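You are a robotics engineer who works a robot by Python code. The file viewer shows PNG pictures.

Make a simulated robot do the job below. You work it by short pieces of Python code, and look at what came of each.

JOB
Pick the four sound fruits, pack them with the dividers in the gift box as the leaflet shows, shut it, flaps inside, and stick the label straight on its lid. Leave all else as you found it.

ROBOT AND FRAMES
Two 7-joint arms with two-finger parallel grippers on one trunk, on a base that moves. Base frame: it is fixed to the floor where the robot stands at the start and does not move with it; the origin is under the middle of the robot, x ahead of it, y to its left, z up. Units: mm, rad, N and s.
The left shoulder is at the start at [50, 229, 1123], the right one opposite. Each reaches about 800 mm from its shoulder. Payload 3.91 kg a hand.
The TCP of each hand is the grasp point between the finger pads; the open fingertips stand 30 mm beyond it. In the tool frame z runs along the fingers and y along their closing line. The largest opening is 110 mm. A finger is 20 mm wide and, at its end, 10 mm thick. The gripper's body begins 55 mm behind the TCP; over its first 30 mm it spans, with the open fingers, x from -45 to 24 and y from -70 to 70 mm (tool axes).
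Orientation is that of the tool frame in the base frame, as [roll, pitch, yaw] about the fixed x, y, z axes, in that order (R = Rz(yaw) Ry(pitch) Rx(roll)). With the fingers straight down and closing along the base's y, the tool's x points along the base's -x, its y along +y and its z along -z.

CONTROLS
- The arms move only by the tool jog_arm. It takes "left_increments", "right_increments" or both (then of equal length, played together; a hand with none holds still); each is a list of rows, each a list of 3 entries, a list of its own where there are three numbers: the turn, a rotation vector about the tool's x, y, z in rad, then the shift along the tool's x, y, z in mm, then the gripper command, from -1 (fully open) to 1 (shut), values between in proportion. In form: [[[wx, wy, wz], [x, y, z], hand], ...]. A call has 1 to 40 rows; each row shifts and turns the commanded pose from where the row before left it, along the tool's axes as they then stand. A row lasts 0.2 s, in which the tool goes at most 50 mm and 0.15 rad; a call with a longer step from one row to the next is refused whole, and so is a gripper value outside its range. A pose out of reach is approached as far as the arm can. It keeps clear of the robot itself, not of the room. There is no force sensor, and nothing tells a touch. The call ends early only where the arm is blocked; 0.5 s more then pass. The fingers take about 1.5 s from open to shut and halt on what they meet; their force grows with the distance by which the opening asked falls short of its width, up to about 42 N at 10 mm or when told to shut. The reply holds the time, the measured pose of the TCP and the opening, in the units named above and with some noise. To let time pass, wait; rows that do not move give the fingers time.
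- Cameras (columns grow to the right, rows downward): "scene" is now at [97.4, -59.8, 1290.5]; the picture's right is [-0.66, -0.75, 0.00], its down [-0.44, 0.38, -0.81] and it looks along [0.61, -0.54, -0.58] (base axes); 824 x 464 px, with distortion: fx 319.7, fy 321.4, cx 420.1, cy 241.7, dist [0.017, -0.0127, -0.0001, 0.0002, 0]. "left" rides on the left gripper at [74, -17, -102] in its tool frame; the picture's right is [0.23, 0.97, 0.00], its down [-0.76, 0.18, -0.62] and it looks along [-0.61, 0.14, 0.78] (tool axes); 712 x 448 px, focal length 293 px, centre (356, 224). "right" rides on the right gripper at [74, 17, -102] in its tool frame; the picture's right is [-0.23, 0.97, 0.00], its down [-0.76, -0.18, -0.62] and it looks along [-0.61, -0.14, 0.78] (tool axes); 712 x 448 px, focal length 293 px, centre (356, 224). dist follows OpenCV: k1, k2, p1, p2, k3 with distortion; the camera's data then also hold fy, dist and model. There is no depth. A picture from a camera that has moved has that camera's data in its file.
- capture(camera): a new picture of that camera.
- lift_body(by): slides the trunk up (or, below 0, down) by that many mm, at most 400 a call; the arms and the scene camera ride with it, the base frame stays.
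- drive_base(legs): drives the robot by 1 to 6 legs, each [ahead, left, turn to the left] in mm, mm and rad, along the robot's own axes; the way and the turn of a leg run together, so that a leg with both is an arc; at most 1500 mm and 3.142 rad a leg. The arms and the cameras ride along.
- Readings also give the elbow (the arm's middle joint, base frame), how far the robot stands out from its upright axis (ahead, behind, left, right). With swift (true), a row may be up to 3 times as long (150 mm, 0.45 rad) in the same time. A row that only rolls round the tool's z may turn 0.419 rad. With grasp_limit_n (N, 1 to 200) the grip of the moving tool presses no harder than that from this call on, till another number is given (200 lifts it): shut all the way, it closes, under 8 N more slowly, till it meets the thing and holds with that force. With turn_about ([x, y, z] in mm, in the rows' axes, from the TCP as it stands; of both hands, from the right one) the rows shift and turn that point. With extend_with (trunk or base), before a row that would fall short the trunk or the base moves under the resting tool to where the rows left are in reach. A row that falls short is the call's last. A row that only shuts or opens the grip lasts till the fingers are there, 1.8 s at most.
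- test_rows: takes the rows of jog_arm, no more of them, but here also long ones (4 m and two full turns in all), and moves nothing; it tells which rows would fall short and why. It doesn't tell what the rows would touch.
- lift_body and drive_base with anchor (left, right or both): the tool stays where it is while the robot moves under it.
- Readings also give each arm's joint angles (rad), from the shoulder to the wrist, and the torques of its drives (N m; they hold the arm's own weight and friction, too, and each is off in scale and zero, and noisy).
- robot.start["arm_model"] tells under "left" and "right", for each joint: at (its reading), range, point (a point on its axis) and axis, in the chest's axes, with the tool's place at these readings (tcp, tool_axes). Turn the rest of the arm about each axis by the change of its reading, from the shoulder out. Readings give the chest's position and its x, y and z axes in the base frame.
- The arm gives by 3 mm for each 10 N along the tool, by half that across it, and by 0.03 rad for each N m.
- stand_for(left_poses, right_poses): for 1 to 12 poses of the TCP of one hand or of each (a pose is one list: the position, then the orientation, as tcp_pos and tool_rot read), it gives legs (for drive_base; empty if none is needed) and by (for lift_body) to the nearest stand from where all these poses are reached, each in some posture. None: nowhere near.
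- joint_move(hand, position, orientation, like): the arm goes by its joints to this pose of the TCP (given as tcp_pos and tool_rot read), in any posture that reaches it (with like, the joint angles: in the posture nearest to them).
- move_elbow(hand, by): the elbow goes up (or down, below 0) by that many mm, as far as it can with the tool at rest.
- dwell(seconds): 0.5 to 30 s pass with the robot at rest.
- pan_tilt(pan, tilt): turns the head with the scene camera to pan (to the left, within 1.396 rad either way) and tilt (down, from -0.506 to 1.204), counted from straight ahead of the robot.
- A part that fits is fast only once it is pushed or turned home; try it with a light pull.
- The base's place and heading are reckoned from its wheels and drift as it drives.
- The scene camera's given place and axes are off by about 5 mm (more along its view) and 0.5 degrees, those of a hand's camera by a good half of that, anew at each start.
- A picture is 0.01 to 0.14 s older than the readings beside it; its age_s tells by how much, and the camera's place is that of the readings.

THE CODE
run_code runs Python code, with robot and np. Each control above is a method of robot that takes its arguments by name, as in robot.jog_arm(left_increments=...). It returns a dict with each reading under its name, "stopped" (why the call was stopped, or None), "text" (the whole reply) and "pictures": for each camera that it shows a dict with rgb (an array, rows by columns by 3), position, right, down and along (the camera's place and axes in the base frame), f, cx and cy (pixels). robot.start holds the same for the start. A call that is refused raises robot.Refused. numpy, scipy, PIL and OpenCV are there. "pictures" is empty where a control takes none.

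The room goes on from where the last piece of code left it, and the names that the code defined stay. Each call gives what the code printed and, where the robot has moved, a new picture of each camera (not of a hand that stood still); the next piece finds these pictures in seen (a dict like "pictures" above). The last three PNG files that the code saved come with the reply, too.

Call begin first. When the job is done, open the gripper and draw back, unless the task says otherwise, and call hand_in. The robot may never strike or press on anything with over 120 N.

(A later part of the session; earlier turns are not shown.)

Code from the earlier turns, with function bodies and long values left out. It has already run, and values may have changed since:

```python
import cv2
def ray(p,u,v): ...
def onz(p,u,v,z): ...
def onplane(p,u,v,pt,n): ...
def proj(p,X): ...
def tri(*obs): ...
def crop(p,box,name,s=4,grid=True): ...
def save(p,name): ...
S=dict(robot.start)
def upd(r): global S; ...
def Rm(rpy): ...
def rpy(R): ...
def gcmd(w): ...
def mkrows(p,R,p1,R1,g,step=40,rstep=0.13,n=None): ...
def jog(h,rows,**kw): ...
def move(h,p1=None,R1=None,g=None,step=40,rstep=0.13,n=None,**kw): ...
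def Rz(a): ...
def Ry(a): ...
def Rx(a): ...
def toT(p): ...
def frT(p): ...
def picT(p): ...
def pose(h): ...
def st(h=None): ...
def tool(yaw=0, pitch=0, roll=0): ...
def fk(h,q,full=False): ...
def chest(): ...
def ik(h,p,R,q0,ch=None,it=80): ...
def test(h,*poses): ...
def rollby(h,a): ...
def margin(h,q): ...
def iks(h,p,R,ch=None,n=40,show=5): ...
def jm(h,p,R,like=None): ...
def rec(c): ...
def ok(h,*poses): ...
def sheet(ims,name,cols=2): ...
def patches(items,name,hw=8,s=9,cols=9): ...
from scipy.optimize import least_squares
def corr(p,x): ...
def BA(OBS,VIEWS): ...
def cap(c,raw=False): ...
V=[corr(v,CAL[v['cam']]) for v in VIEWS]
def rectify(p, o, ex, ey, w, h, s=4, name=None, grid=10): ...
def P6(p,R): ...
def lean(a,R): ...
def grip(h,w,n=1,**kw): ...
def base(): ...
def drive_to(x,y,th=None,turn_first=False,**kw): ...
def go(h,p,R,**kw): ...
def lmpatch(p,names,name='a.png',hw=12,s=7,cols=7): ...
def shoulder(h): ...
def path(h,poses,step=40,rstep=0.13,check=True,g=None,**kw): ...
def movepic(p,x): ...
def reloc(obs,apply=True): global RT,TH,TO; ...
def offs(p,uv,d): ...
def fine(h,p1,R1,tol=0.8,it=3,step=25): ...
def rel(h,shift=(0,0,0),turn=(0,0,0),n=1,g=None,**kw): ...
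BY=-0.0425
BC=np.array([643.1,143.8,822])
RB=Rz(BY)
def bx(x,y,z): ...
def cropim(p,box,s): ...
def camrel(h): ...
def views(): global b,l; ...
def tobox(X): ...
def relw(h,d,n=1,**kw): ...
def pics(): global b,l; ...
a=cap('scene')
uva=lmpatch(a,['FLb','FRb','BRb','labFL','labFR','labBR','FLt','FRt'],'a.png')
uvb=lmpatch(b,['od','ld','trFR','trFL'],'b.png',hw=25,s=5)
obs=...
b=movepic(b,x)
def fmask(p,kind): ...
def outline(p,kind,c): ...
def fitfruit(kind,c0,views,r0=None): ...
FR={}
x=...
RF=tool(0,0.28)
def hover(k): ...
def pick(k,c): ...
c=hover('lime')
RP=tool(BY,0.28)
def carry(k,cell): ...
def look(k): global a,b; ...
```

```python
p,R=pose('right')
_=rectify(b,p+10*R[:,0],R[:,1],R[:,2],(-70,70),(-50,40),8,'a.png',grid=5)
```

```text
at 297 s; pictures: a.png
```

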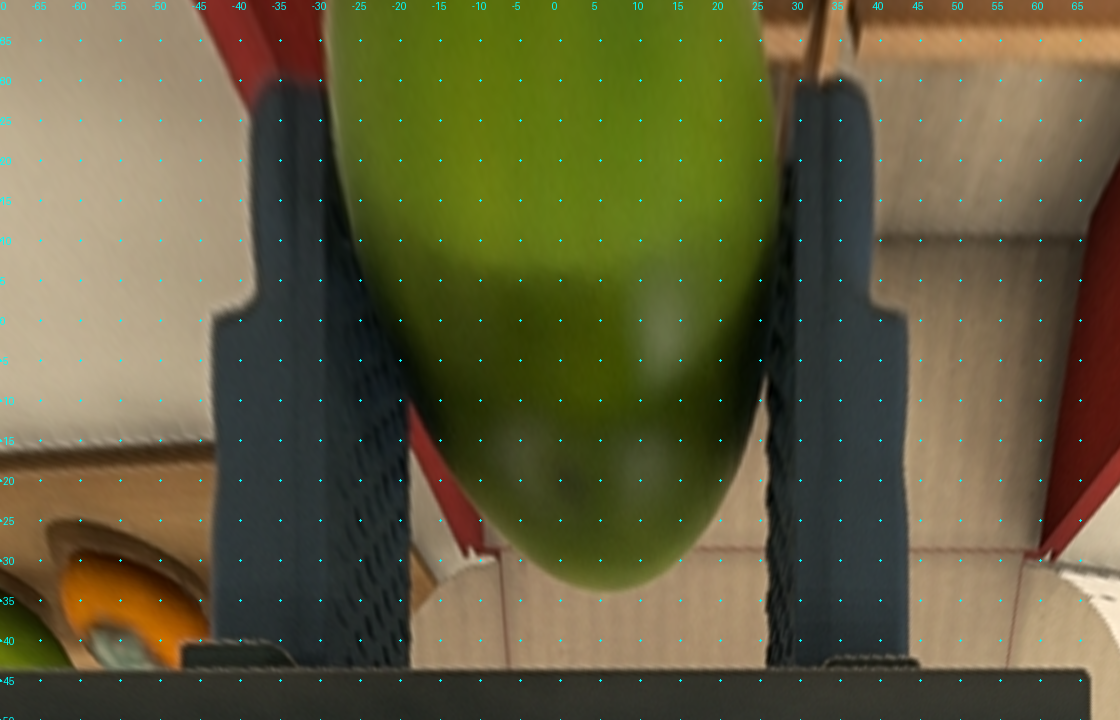

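```python
def place(k,cell,zc,dw=4):
    p,R=pose('right'); x,n,e=fitfruit(k,p+20*R[:,2],[cap('right')],FR[k][3]); off=R.T@(x[:3]-p); off[1]=0
    tgt=lambda z: bx(cell[0],cell[1],z)-RP@off
    fine('right',tgt(912),RP,tol=1.2,it=2)
    relw('right',(0,0,-(pose('right')[0][2]-tgt(zc+4)[2])),n=6); upd(robot.dwell(seconds=0.5)); t0=S['right_joint torques'][0]; print(tobox(pose('right')[0]),S['right_joint torques'])
    relw('right',(0,0,-4),n=2); upd(robot.dwell(seconds=0.5)); print(tobox(pose('right')[0]),S['right_joint torques'])
    i0=cap('right')['rgb']; w=S['right_grip_width']
    print('open',grip('right',w+dw)); upd(robot.dwell(seconds=0.7)); i1=cap('right')['rgb']
    sheet([i0,i1],'b.png')
def liftout():
    relw('right',(-6,0,45),n=6); p,R=pose('right'); q=tobox(p)
    go('right',bx(min(q[0],-10),q[1]*0.5,985),RP); upd(robot.dwell(seconds=0.5))
    b=cap('right'); a=cap('scene')
    sheet([rectify(v,np.r_[BC[:2],874],-RB[:,1],RB[:,0],(-115,115),(-90,90),3) for v in (b,a)],'a.png',2)
place('lime',(-34,-45.5),851.5); liftout()
```

```text
fine right [-1.2  1.1 -0.4] [ 0.007 -0.006  0.007] 1
[-36.955 -46.054 875.   ] [14.29, 1.28, 6.93, 1.24, -0.25, 0.28, -0.01]
[-35.686 -43.829 872.1  ] [13.82, 0.7, 7.02, 1.37, -0.25, 0.28, 0.02]
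open 61.0
move err right [ 2.124  0.284 -2.7  ] 0.005
at 307 s; pictures: scene, right, b.png, a.png
```

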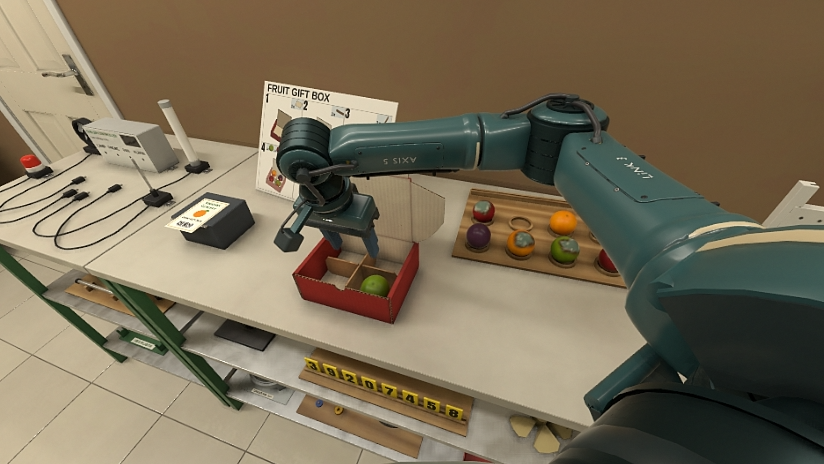

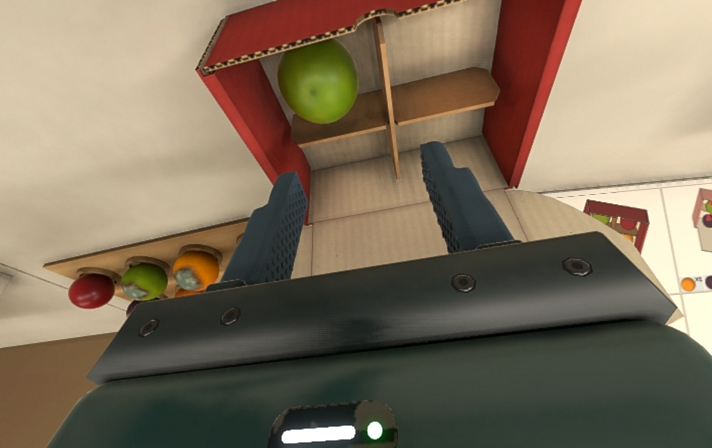

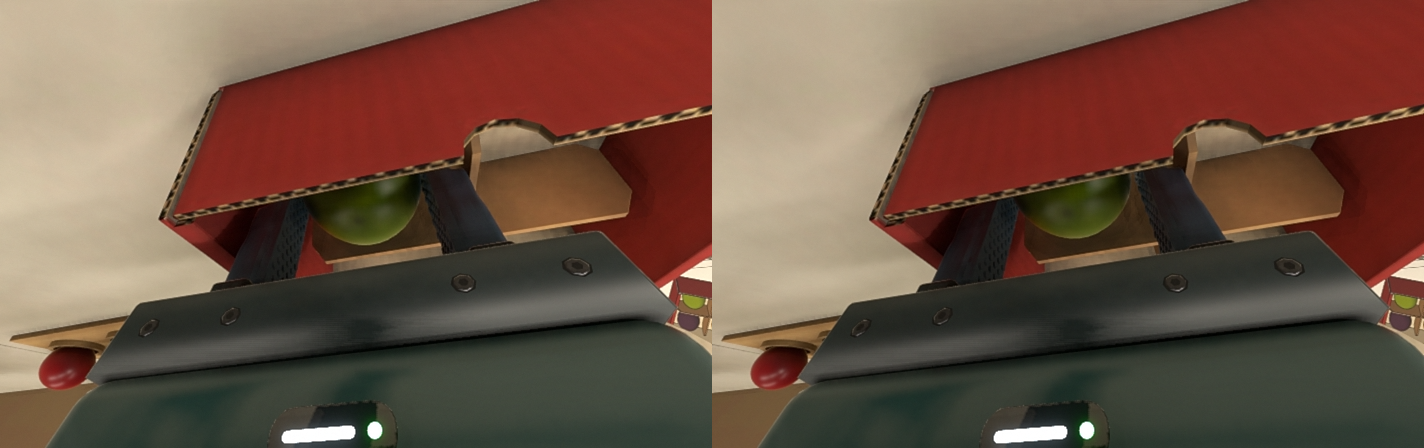

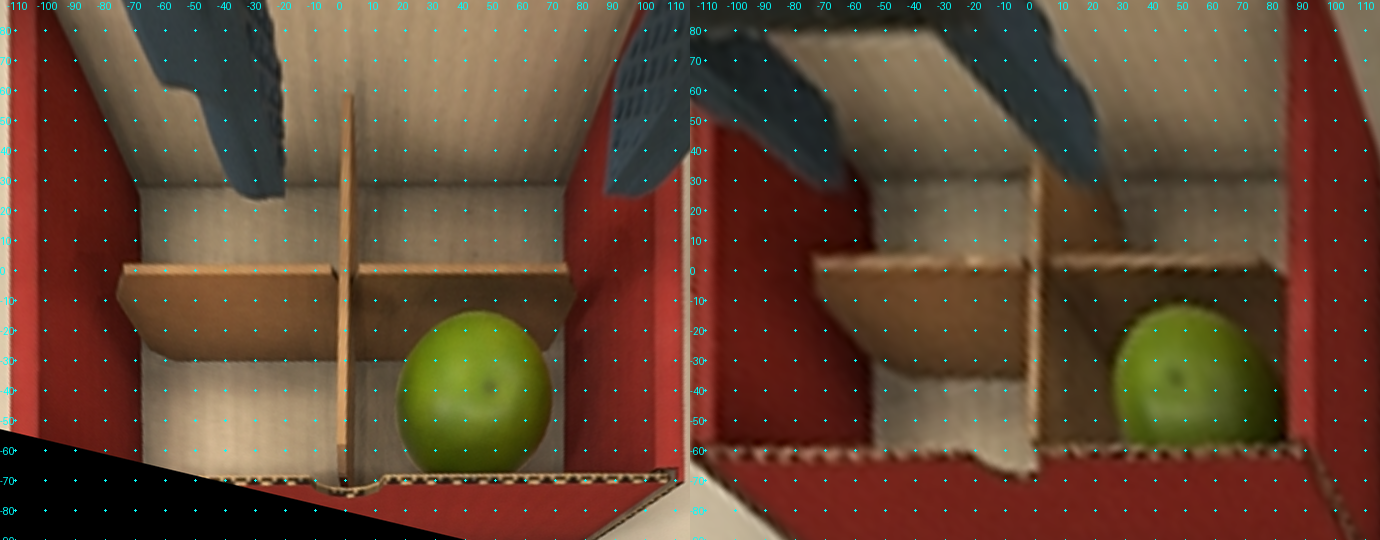

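```python
def totray(k):
    c=FR[k][:3]
    path('right',[([590,-60,1000],RP),([660,-200,990],RF),(np.r_[c[0]-40,min(c[1],-110),980],RF)])
totray('red'); c=hover('red'); assert np.linalg.norm(c-FR['red'][:3])<5
pick('red',(c+FR['red'][:3])/2)
```

```text
red seen [ 818.3 -360.3  857.6   25. ] [ 819.2 -360.4  856.4] 0.19150932089889494
right [ 812.8 -360.1  873.6] z [ 0.274  0.001 -0.962] y [0.003 1.    0.002] w 51.1 q [ 1.4   1.79 -1.86  1.61 -1.76  0.9  -2.38] el [ 532. -506. 1188.]
t 317.0 base [ 137.2 -147.8] 0.832 chest [ 136. -144. 1187.] stopped None
fruit in tool [-1.349  0.157 18.249]
at 317 s; pictures: scene, right, a.png
```

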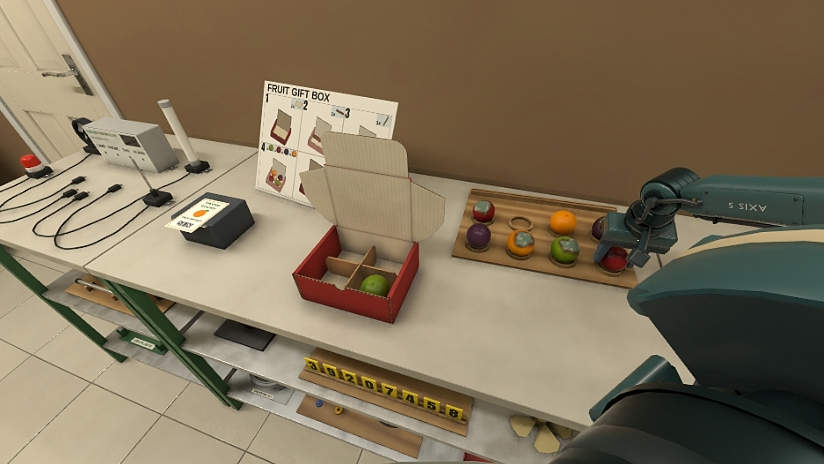

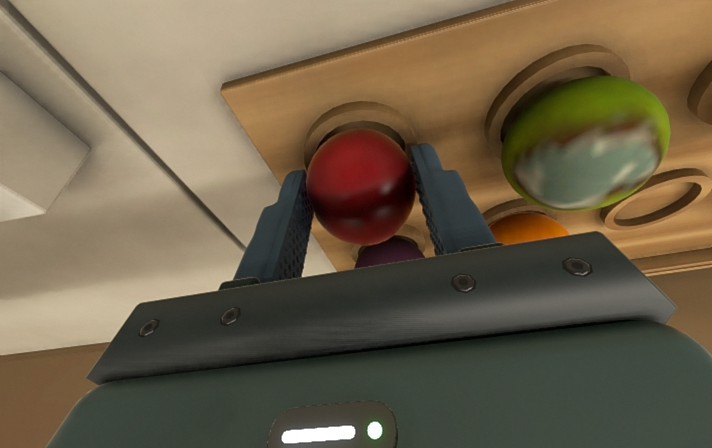

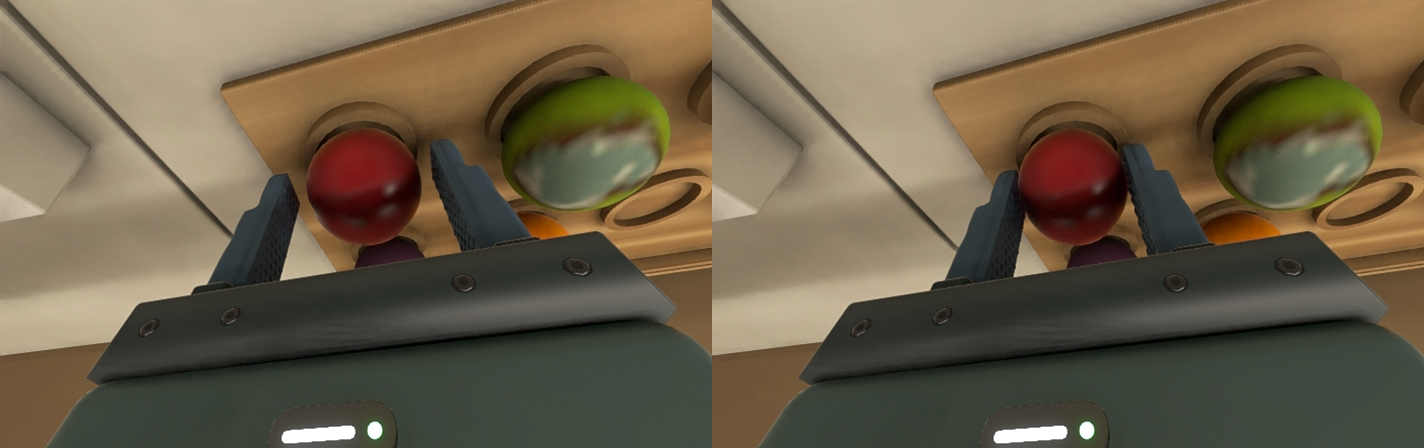

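```python
def place(k,cell,tcpz,dw=4,off=(0,0,19)):
    off=np.array(off,float)
    tgt=lambda z: np.r_[(bx(cell[0],cell[1],z)-RP@off)[:2],z]
    fine('right',tgt(930),RP,tol=1.5,it=2)
    relw('right',(0,0,-(pose('right')[0][2]-tcpz-4)),n=6); upd(robot.dwell(seconds=0.5)); print(tobox(pose('right')[0]),S['right_joint torques'])
    relw('right',(0,0,-4),n=2); upd(robot.dwell(seconds=0.5)); print(tobox(pose('right')[0]),S['right_joint torques'])
    i0=cap('right')['rgb']; w=S['right_grip_width']
    print('open',grip('right',w+dw)); upd(robot.dwell(seconds=0.7)); i1=cap('right')['rgb']
    sheet([i0,i1],'b.png')
carry('red',(-33,44.5))
```

```text
w 51.1
path err right [-3.365  2.584 -2.521] 0.009
right [603.4 192.1 956.5] z [ 0.278 -0.011 -0.96 ] y [ 0.035  0.999 -0.002] w 51.1 q [ 1.49  0.35 -1.61  1.33 -1.9   1.58 -1.28] el [ 602. -100. 1162.]
t 324.8 base [ 137.2 -147.8] 0.832 chest [ 136. -145. 1187.] stopped None
fruit in tool [ 84.7  -5.8 -99.6] box [-150.8   40.1 1028.7] tcp [-41.8  46.6 956.5]
at 325 s; pictures: scene, right, a.png
```

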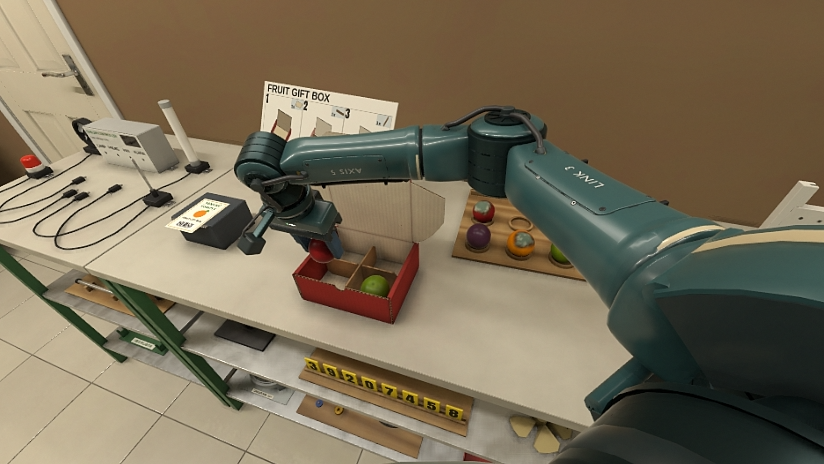

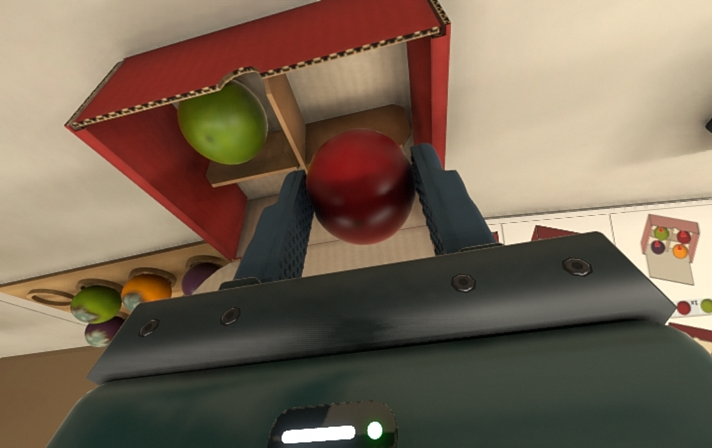

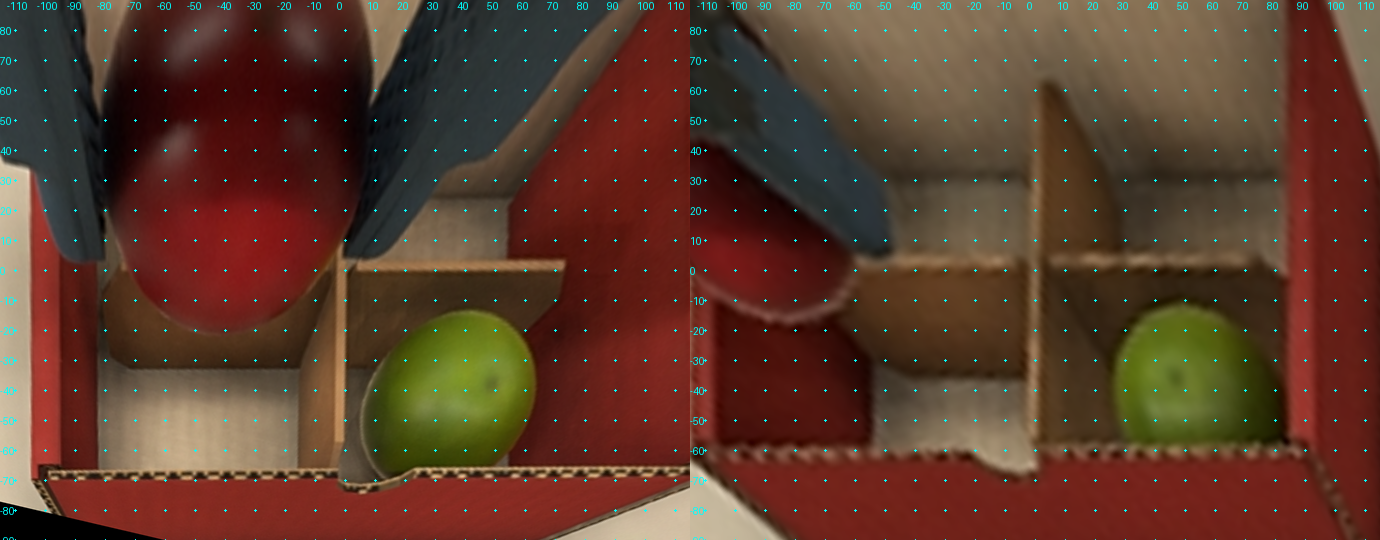

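```python
place('red',(-33,46.5),871); liftout()
```

```text
fine right [ 0.7 -0.4  0.4] [0.003 0.003 0.003] 1
[-36.53   43.729 876.3  ] [16.22, -0.07, 6.39, 0.82, -0.27, 0.23, 0.0]
[-36.357  45.734 872.9  ] [15.84, 0.17, 6.6, 0.89, -0.27, 0.2, 0.02]
open 55.5
move err right [-2.617 -1.359 -1.6  ] 0.005
at 334 s; pictures: scene, right, b.png, a.png
```

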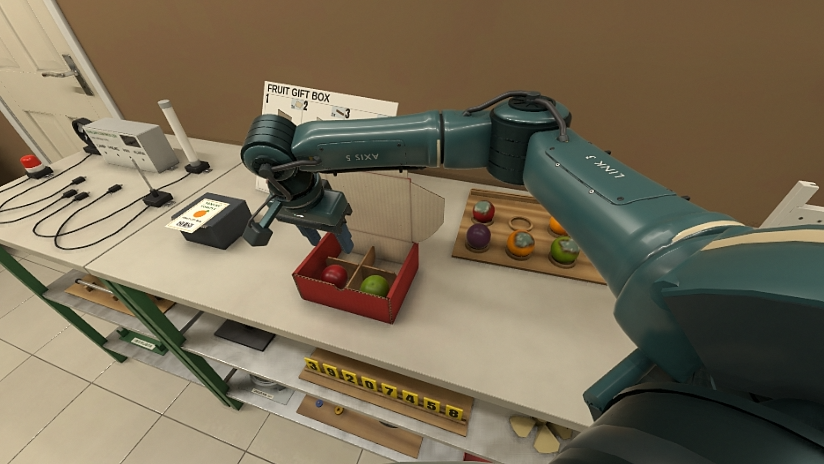

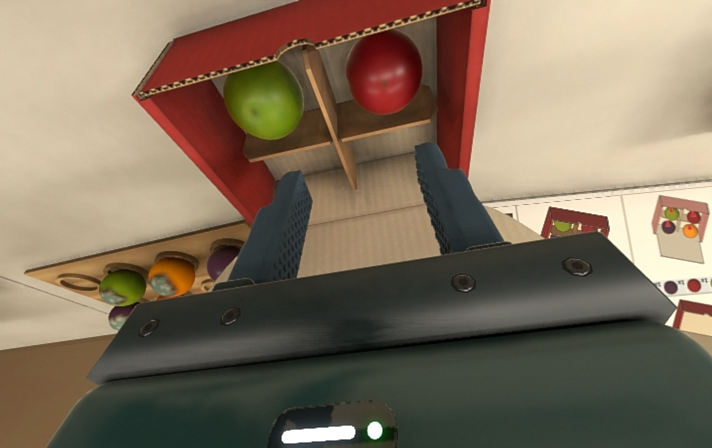

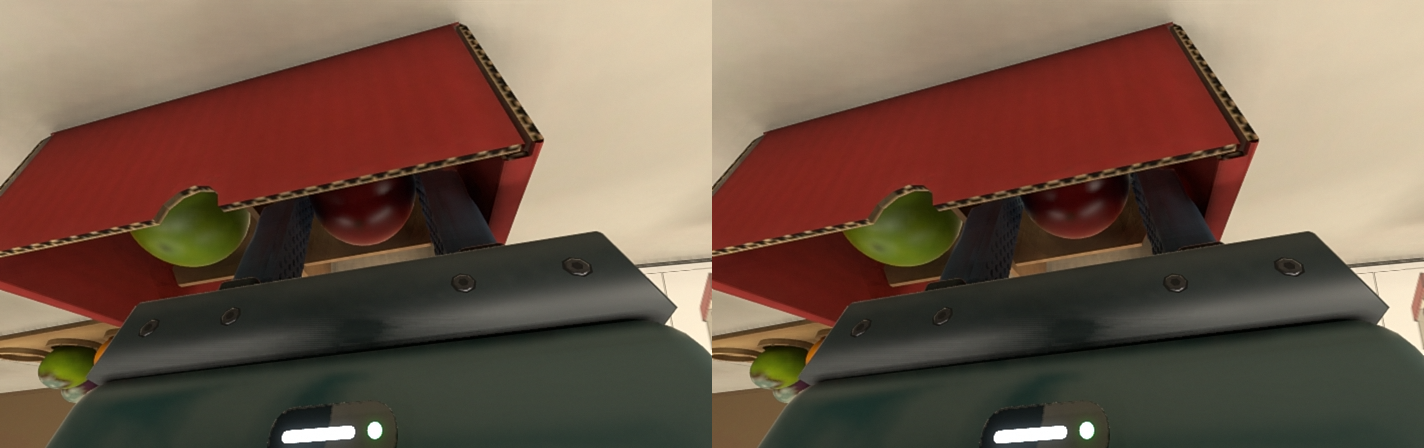

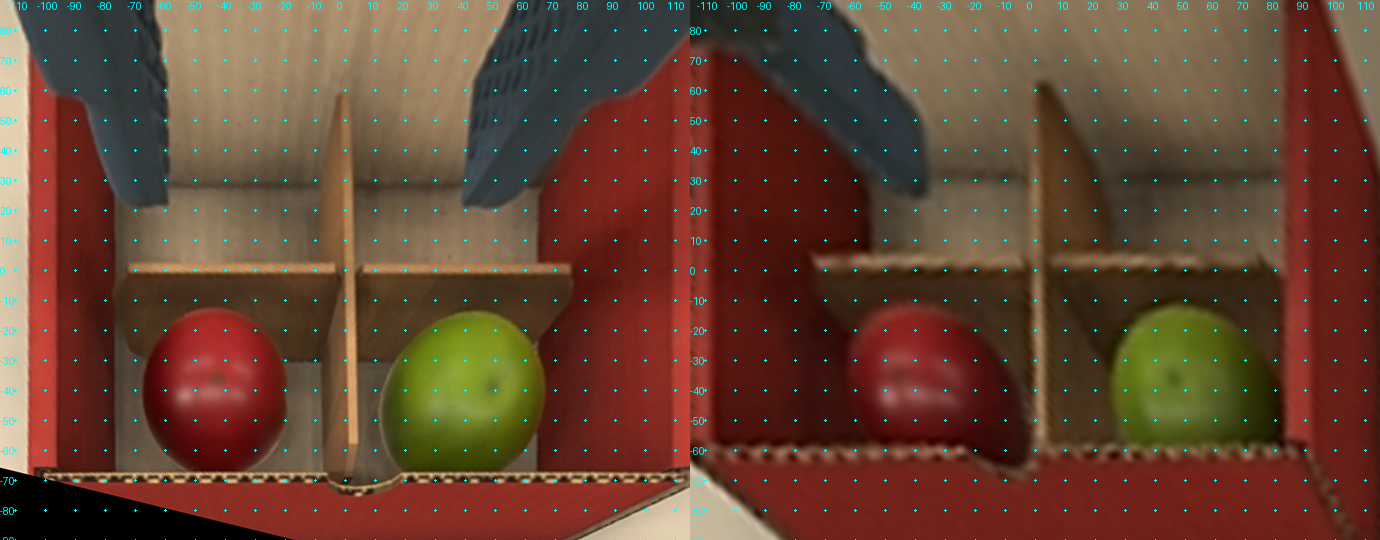

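```python
path('right',[([590,-60,1000],RP),([660,-200,990],RF),([800,-170,980],RF)])
st('right')
```

```text
right [ 801.5 -171.8  979.7] z [ 0.272  0.001 -0.962] y [-0.001  1.     0.   ] w 55.6 q [ 1.45  1.48 -1.52  1.76 -1.84  1.39 -2.  ] el [ 600. -432. 1181.]
t 336.8 base [ 137.2 -147.8] 0.832 chest [ 138. -146. 1187.] stopped None
at 337 s; pictures: scene, right
```

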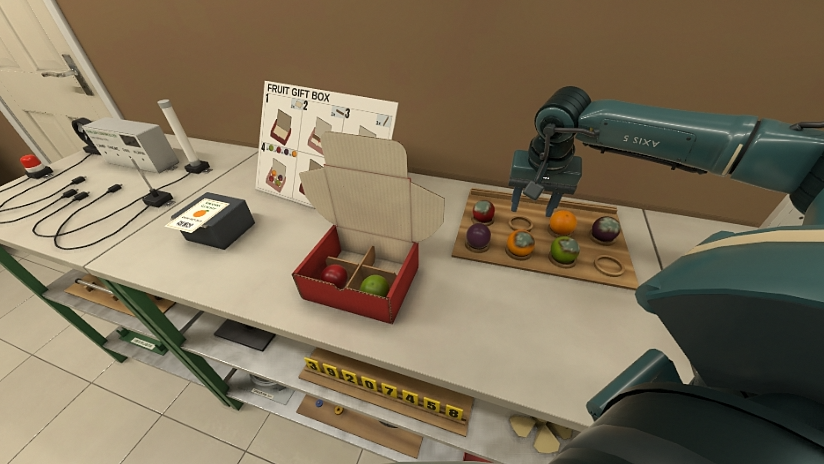

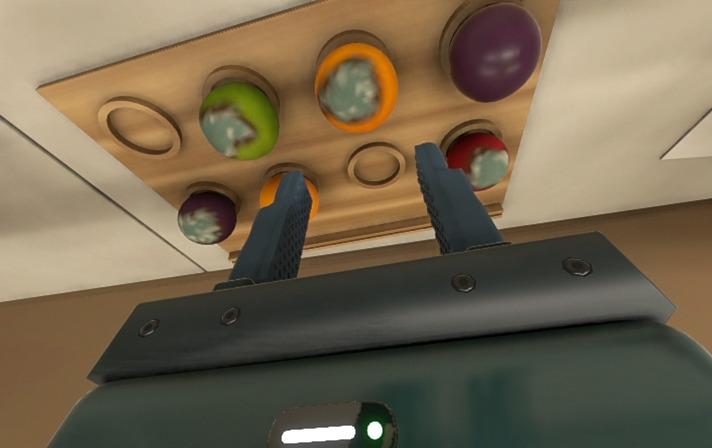

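```python
RF0=RF.copy(); RF=tool(0.25,0.25)
c=hover('plum'); print(c)
c=np.array([(c[0]+818.5)/2,(c[1]-74)/2,857]); assert np.linalg.norm(c-FR['plum'][:3])<6
pick('plum',c)
```

```text
move err right [-1.215  2.853 -1.651] 0.005
plum seen [815.5 -75.5 858.9  25.9] [815.3 -75.5 859.2] 0.30700905256573563
[815.288 -75.522 859.194]
move err right [ 1.647 -2.436  0.822] 0.007
right [813.  -77.7 878. ] z [ 0.24   0.06  -0.969] y [-0.241  0.97   0.   ] w 52.8 q [ 1.36  1.16 -1.68  1.48 -1.85  1.12 -2.13] el [ 638. -342. 1156.]
t 343.5 base [ 137.2 -147.8] 0.832 chest [ 136. -145. 1185.] stopped None
fruit in tool [ 0.819  1.934 21.465]
at 344 s; pictures: scene, right, a.png
```

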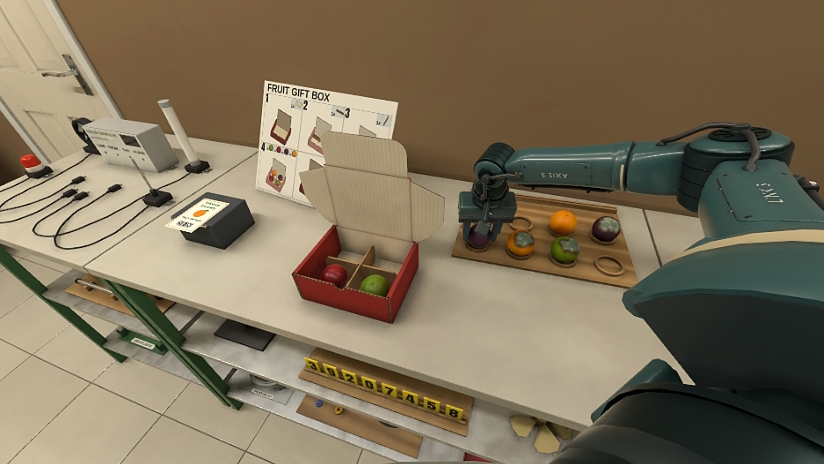

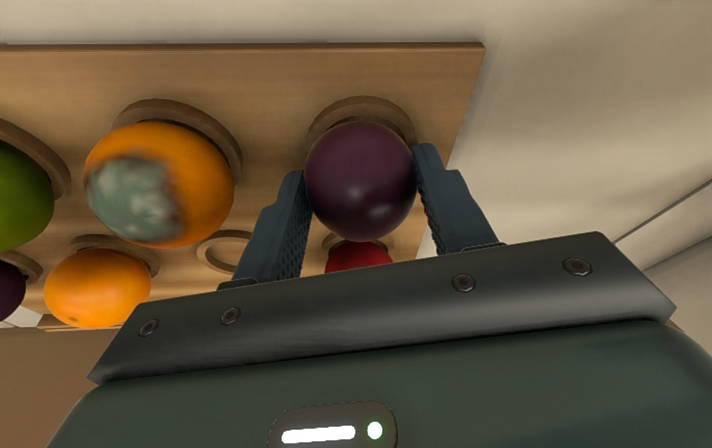

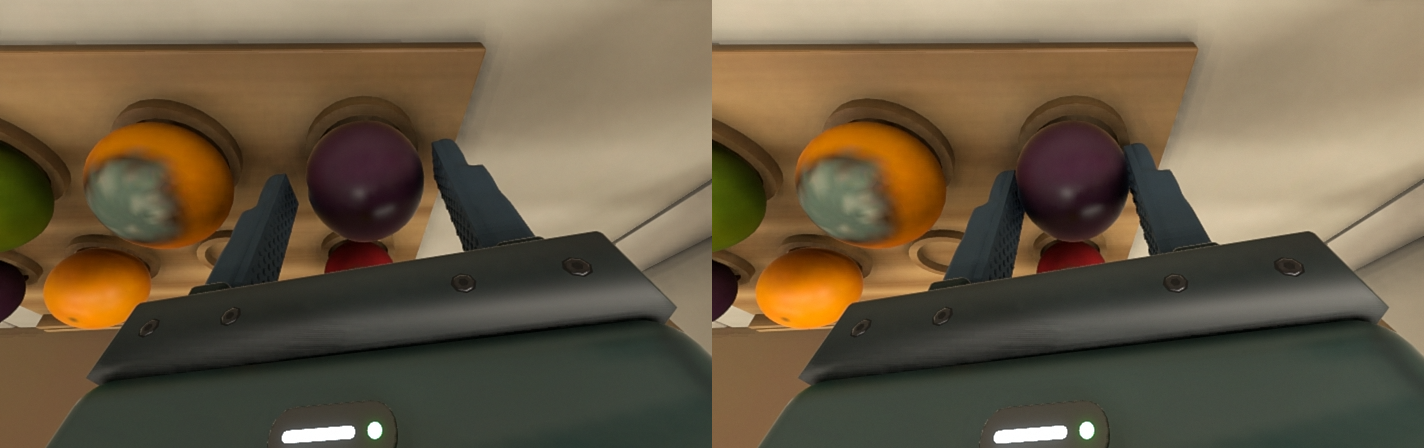

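```python
def carry(k,cell):
    p,R=pose('right'); rel('right',R.T@np.array([0,0,25.]),n=3)
    w=S['right_grip_width']; print('w',w); assert w>2*FR[k][3]-6
    pts=[(np.r_[p[0]-10,min(p[1],-90),965],RF),([790,min(p[1],-170),975],RF0),([660,-180,975],RF0),([590,-60,985],RP),(bx(min(cell[0],0),cell[1],985),RP),(bx(cell[0],cell[1],935)-20*RP[:,2],RP)]
    path('right',pts,step=30); upd(robot.dwell(seconds=0.5)); st('right')
    look(k)
RP=tool(BY,0.34)
carry('plum',(37,-45))
```

```text
w 52.8
right [672.7  97.7 953.9] z [ 0.333 -0.006 -0.943] y [0.038 0.999 0.007] w 52.8 q [ 1.5   0.69 -1.63  1.61 -1.97  1.54 -1.32] el [ 647. -200. 1168.]
t 350.4 base [ 137.2 -147.8] 0.832 chest [ 136. -145. 1185.] stopped None
fruit in tool [  73.8   14.8 -103.2] box [ -72.5  -31.1 1026.8] tcp [ 31.5 -44.8 953.9]
at 350 s; pictures: scene, right, a.png
```

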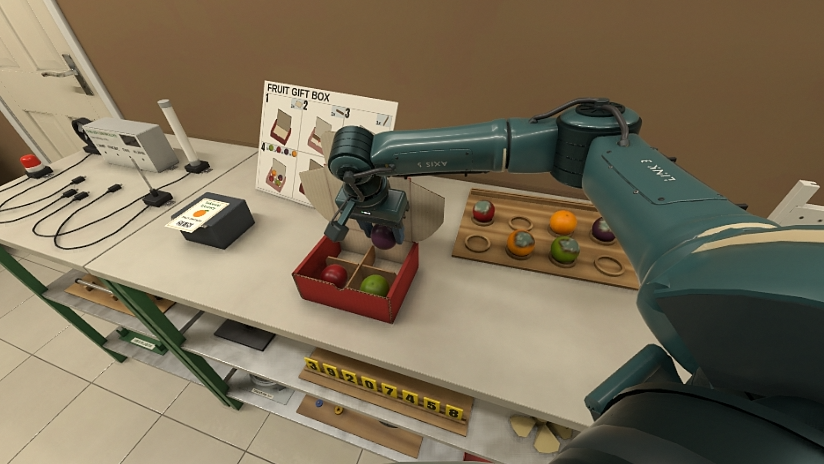

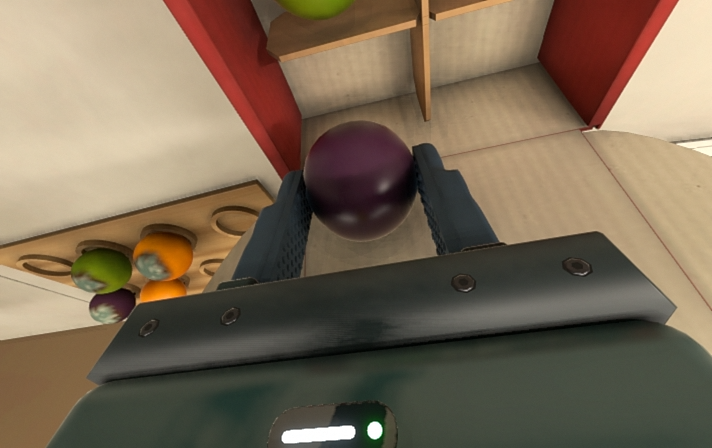

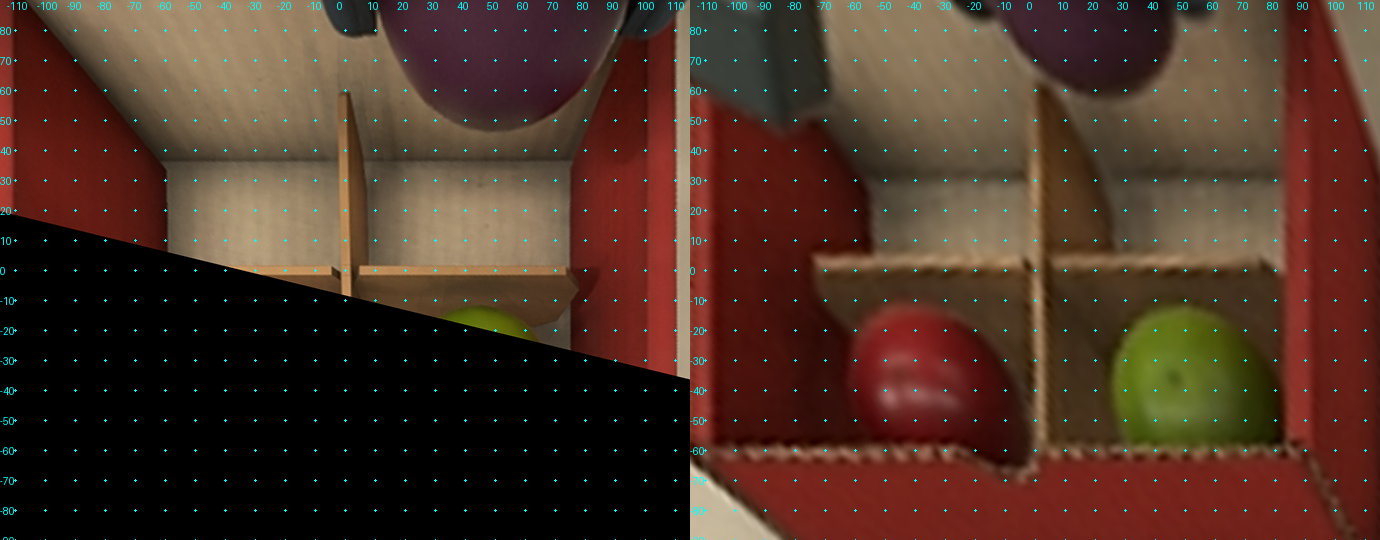

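```python
place('plum',(37,-46),873,off=(0.5,0,21)); liftout()
```

```text
fine right [ 1.7 -0.2 -1.1] [ 0.002 -0.005  0.005] 1
[ 30.9   -45.172 878.6  ] [14.95, 1.61, 7.06, 0.95, -0.31, 0.22, 0.03]
[ 32.566 -47.201 875.5  ] [14.24, 1.09, 7.08, 0.9, -0.28, 0.24, 0.04]
open 57.1
at 360 s; pictures: scene, right, b.png, a.png
```

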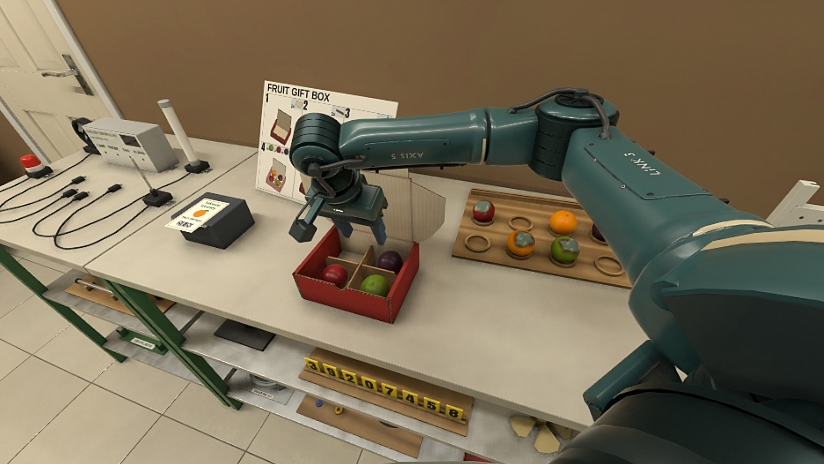

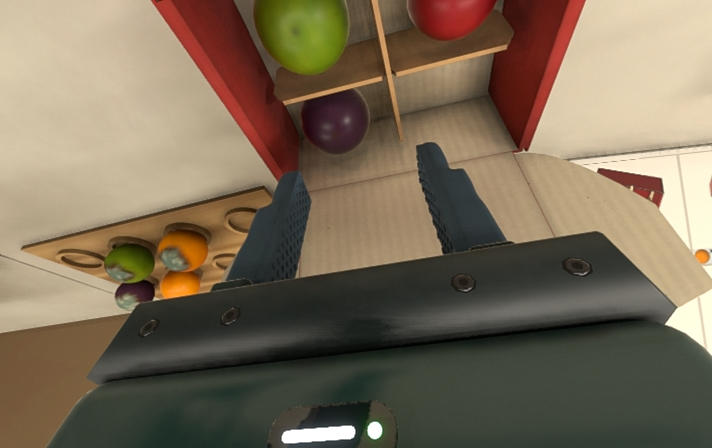

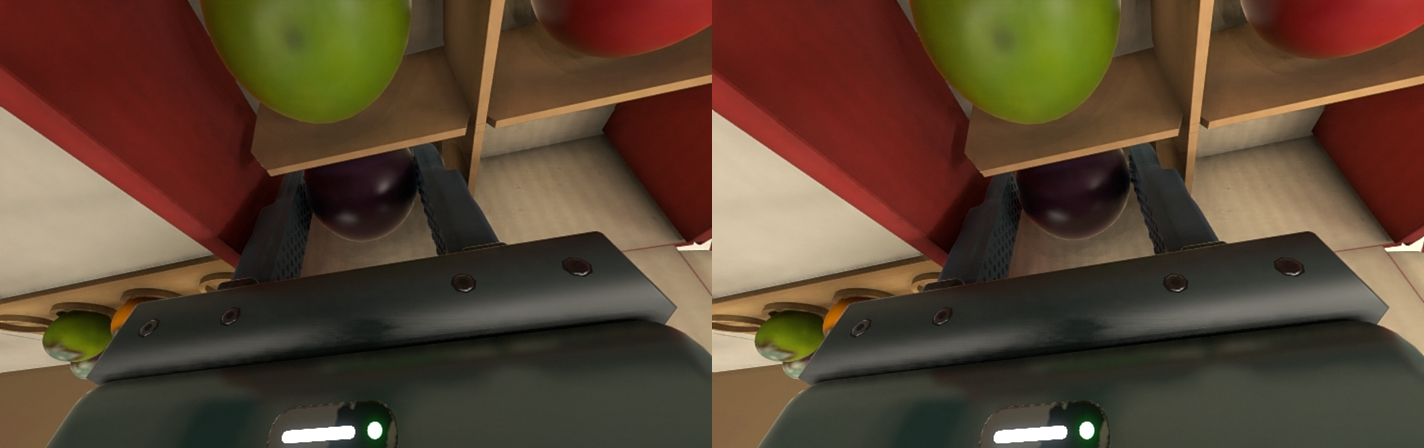

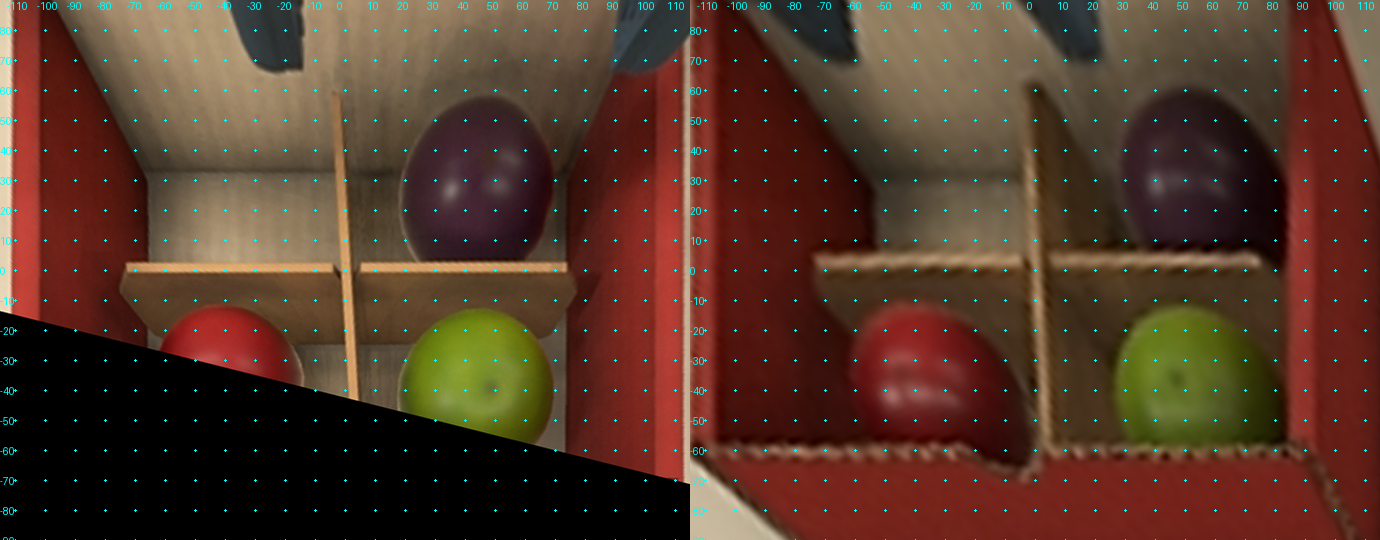

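```python
grip('right',14)
Rq=tool(BY,0.4)
tip=bx(46,1.5,862)
path('right',[(tip+[0,0,50]-30*Rq[:,2],Rq)]); fine('right',tip+[0,0,20]-30*Rq[:,2],Rq,tol=1.2,it=2)
b=cap('right'); i0=b['rgb']
p,R=pose('right')
_=rectify(b,np.r_[BC[:2],874],-RB[:,1],RB[:,0],(-60,60),(-20,90),6,'a.png'); print(tobox(p+30*R[:,2]))
```

```text
path err right [ 0.994  2.969 -0.432] 0.007
fine right [-2.2 -0.  -2. ] [0.004 0.002 0.001] 1
[ 43.868   1.234 879.992]
at 366 s; pictures: scene, right, a.png
```

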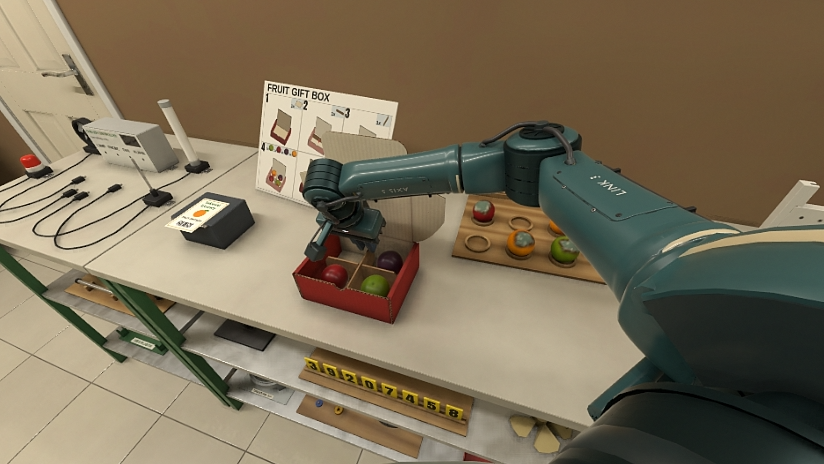

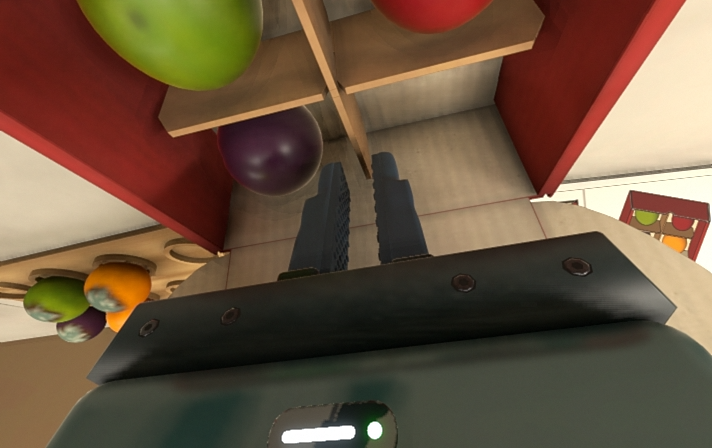

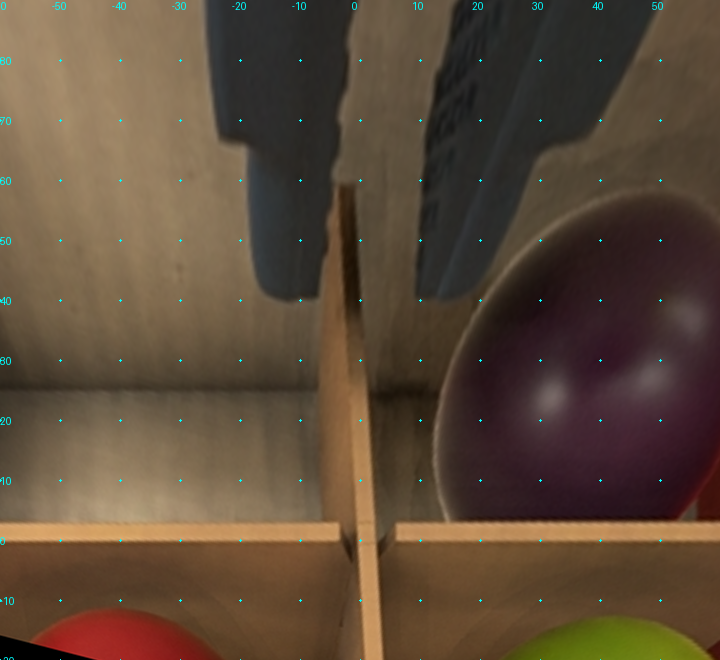

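```python
relw('right',(0,0,-16),n=4); grip('right',7); print(grip('right',2.5)); upd(robot.dwell(seconds=0.5)); grip('right',10)
liftout()
```

```text
2.8
move err right [-2.4    1.816  1.1  ] 0.003
at 373 s; pictures: scene, right, a.png
```

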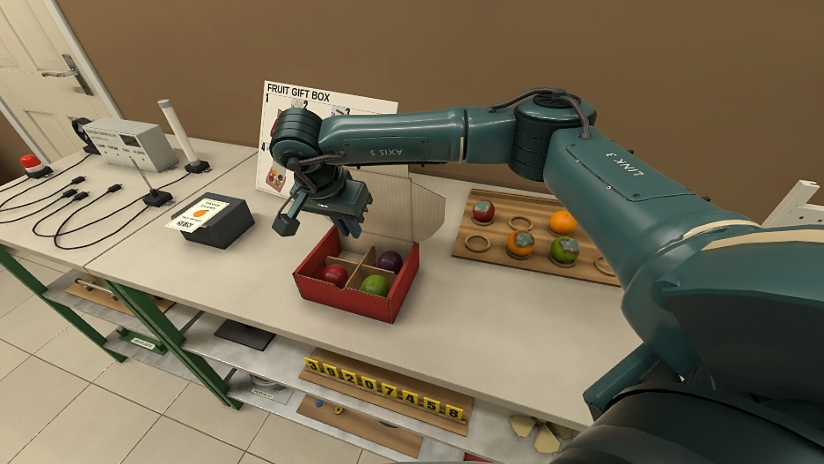

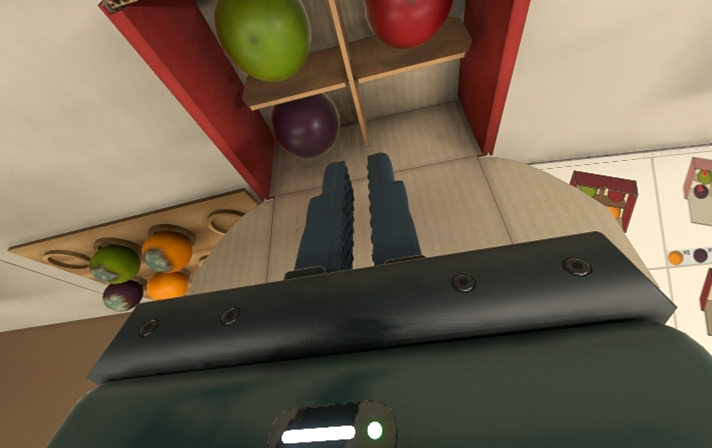

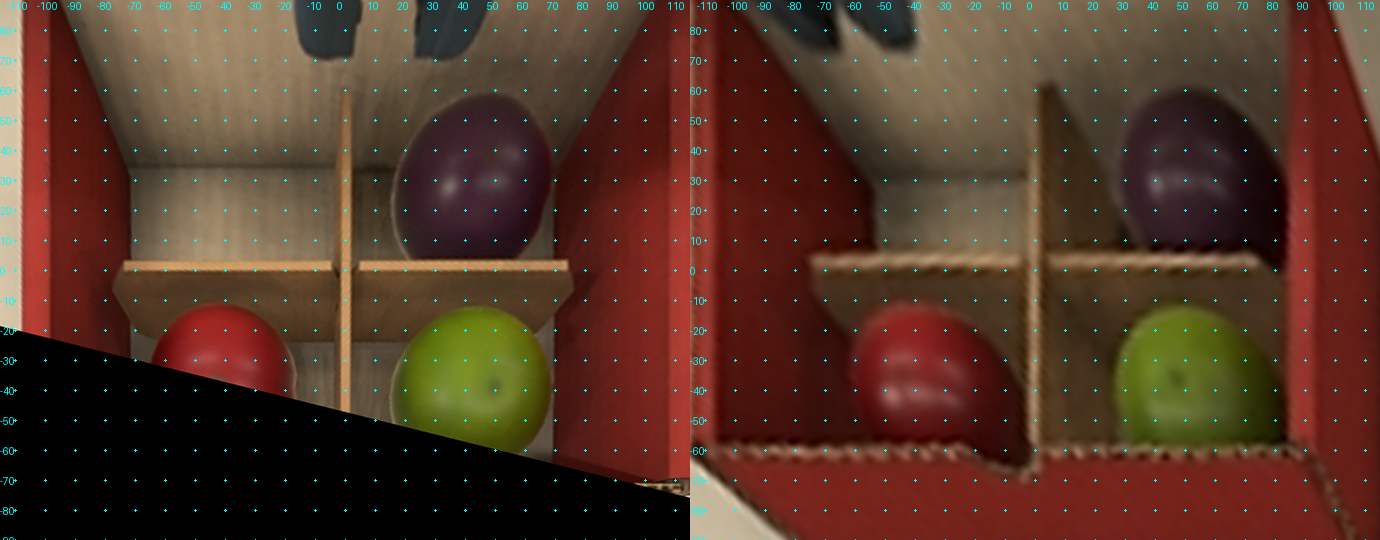

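```python
RF=RF0
totray('orange'); c=hover('orange'); assert np.linalg.norm(c-FR['orange'][:3])<5
c=(c+FR['orange'][:3])/2
fine('right',c-60*RF[:,2],RF,tol=1.2,it=2)
pick('orange',c-4*RF[:,2])
```

```text
path err right [ 6.18   1.343 -0.2  ] 0.008
orange seen [ 920.  -264.3  855.    29.2] [ 920.7 -264.4  854.1] 0.2872271388459815
fine right [-0.5  1.3  0.8] [ 0.002 -0.003 -0.   ] 1
right [ 915.1 -264.1  878.7] z [ 0.279 -0.    -0.96 ] y [-0.     1.    -0.001] w 57.9 q [ 1.2   1.36 -1.54  1.13 -1.68  1.01 -2.48] el [ 610. -405. 1155.]
t 386.2 base [ 137.2 -147.8] 0.832 chest [ 136. -145. 1185.] stopped None
fruit in tool [ 1.594  0.328 21.168]
at 386 s; pictures: scene, right, a.png
```

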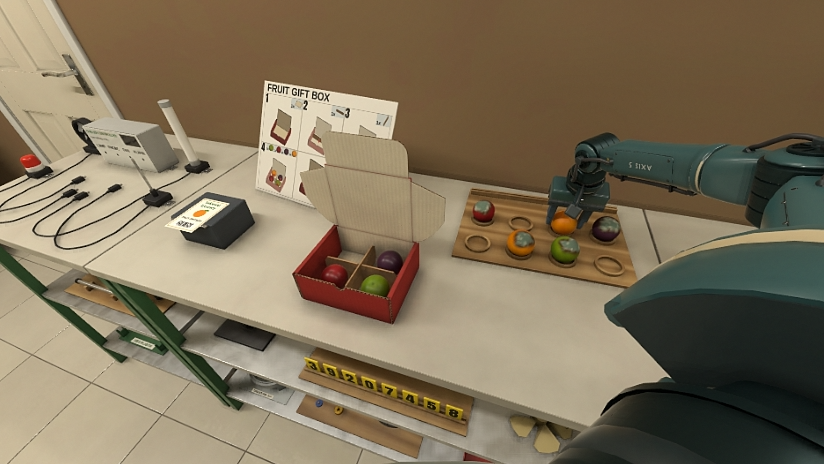

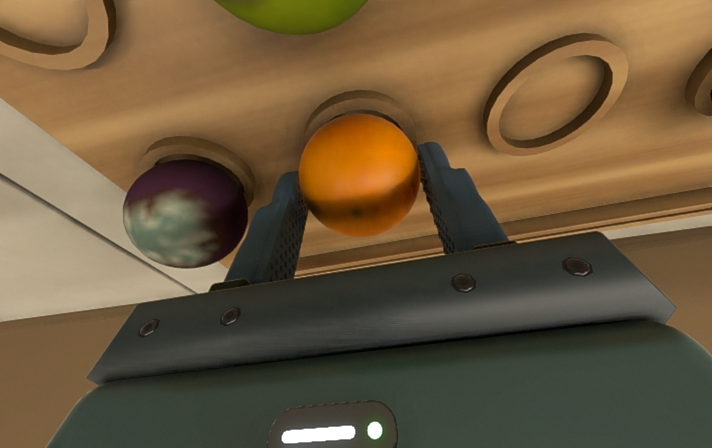

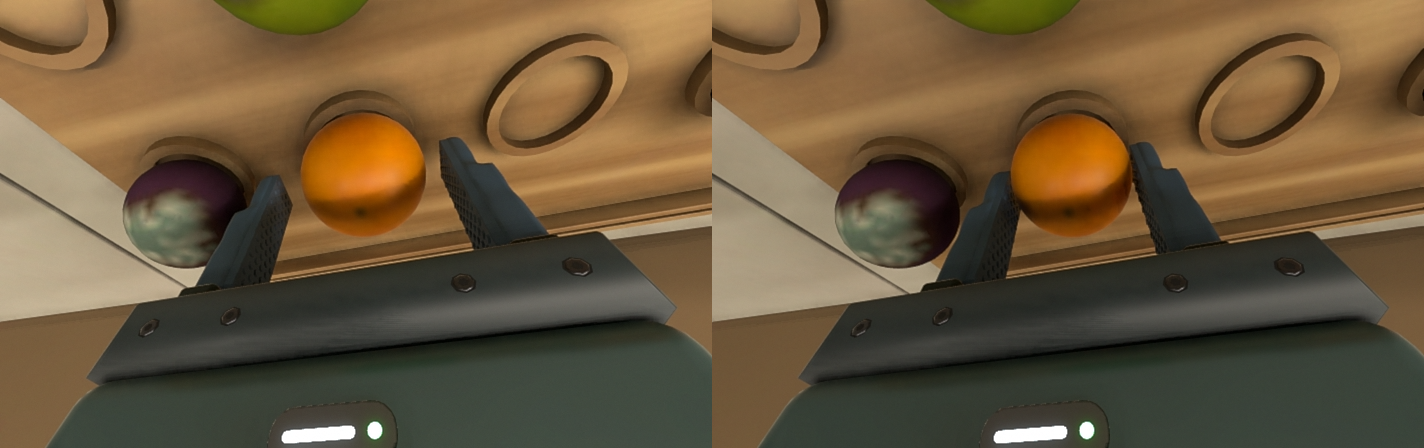

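```python
RP=tool(BY,0.27)
carry('orange',(37,45))
```

```text
w 57.9
right [678.1 189.2 955.8] z [ 0.259 -0.011 -0.966] y [0.047 0.999 0.002] w 57.9 q [ 1.45  0.38 -1.5   1.12 -1.95  1.55 -1.52] el [ 608. -110. 1147.]
t 393.9 base [ 137.2 -147.8] 0.832 chest [ 136. -145. 1183.] stopped None
fruit in tool [  73.2   15.1 -101.5] box [ -63.9   62.2 1034.9] tcp [ 33.   46.8 955.8]
at 394 s; pictures: scene, right, a.png
```

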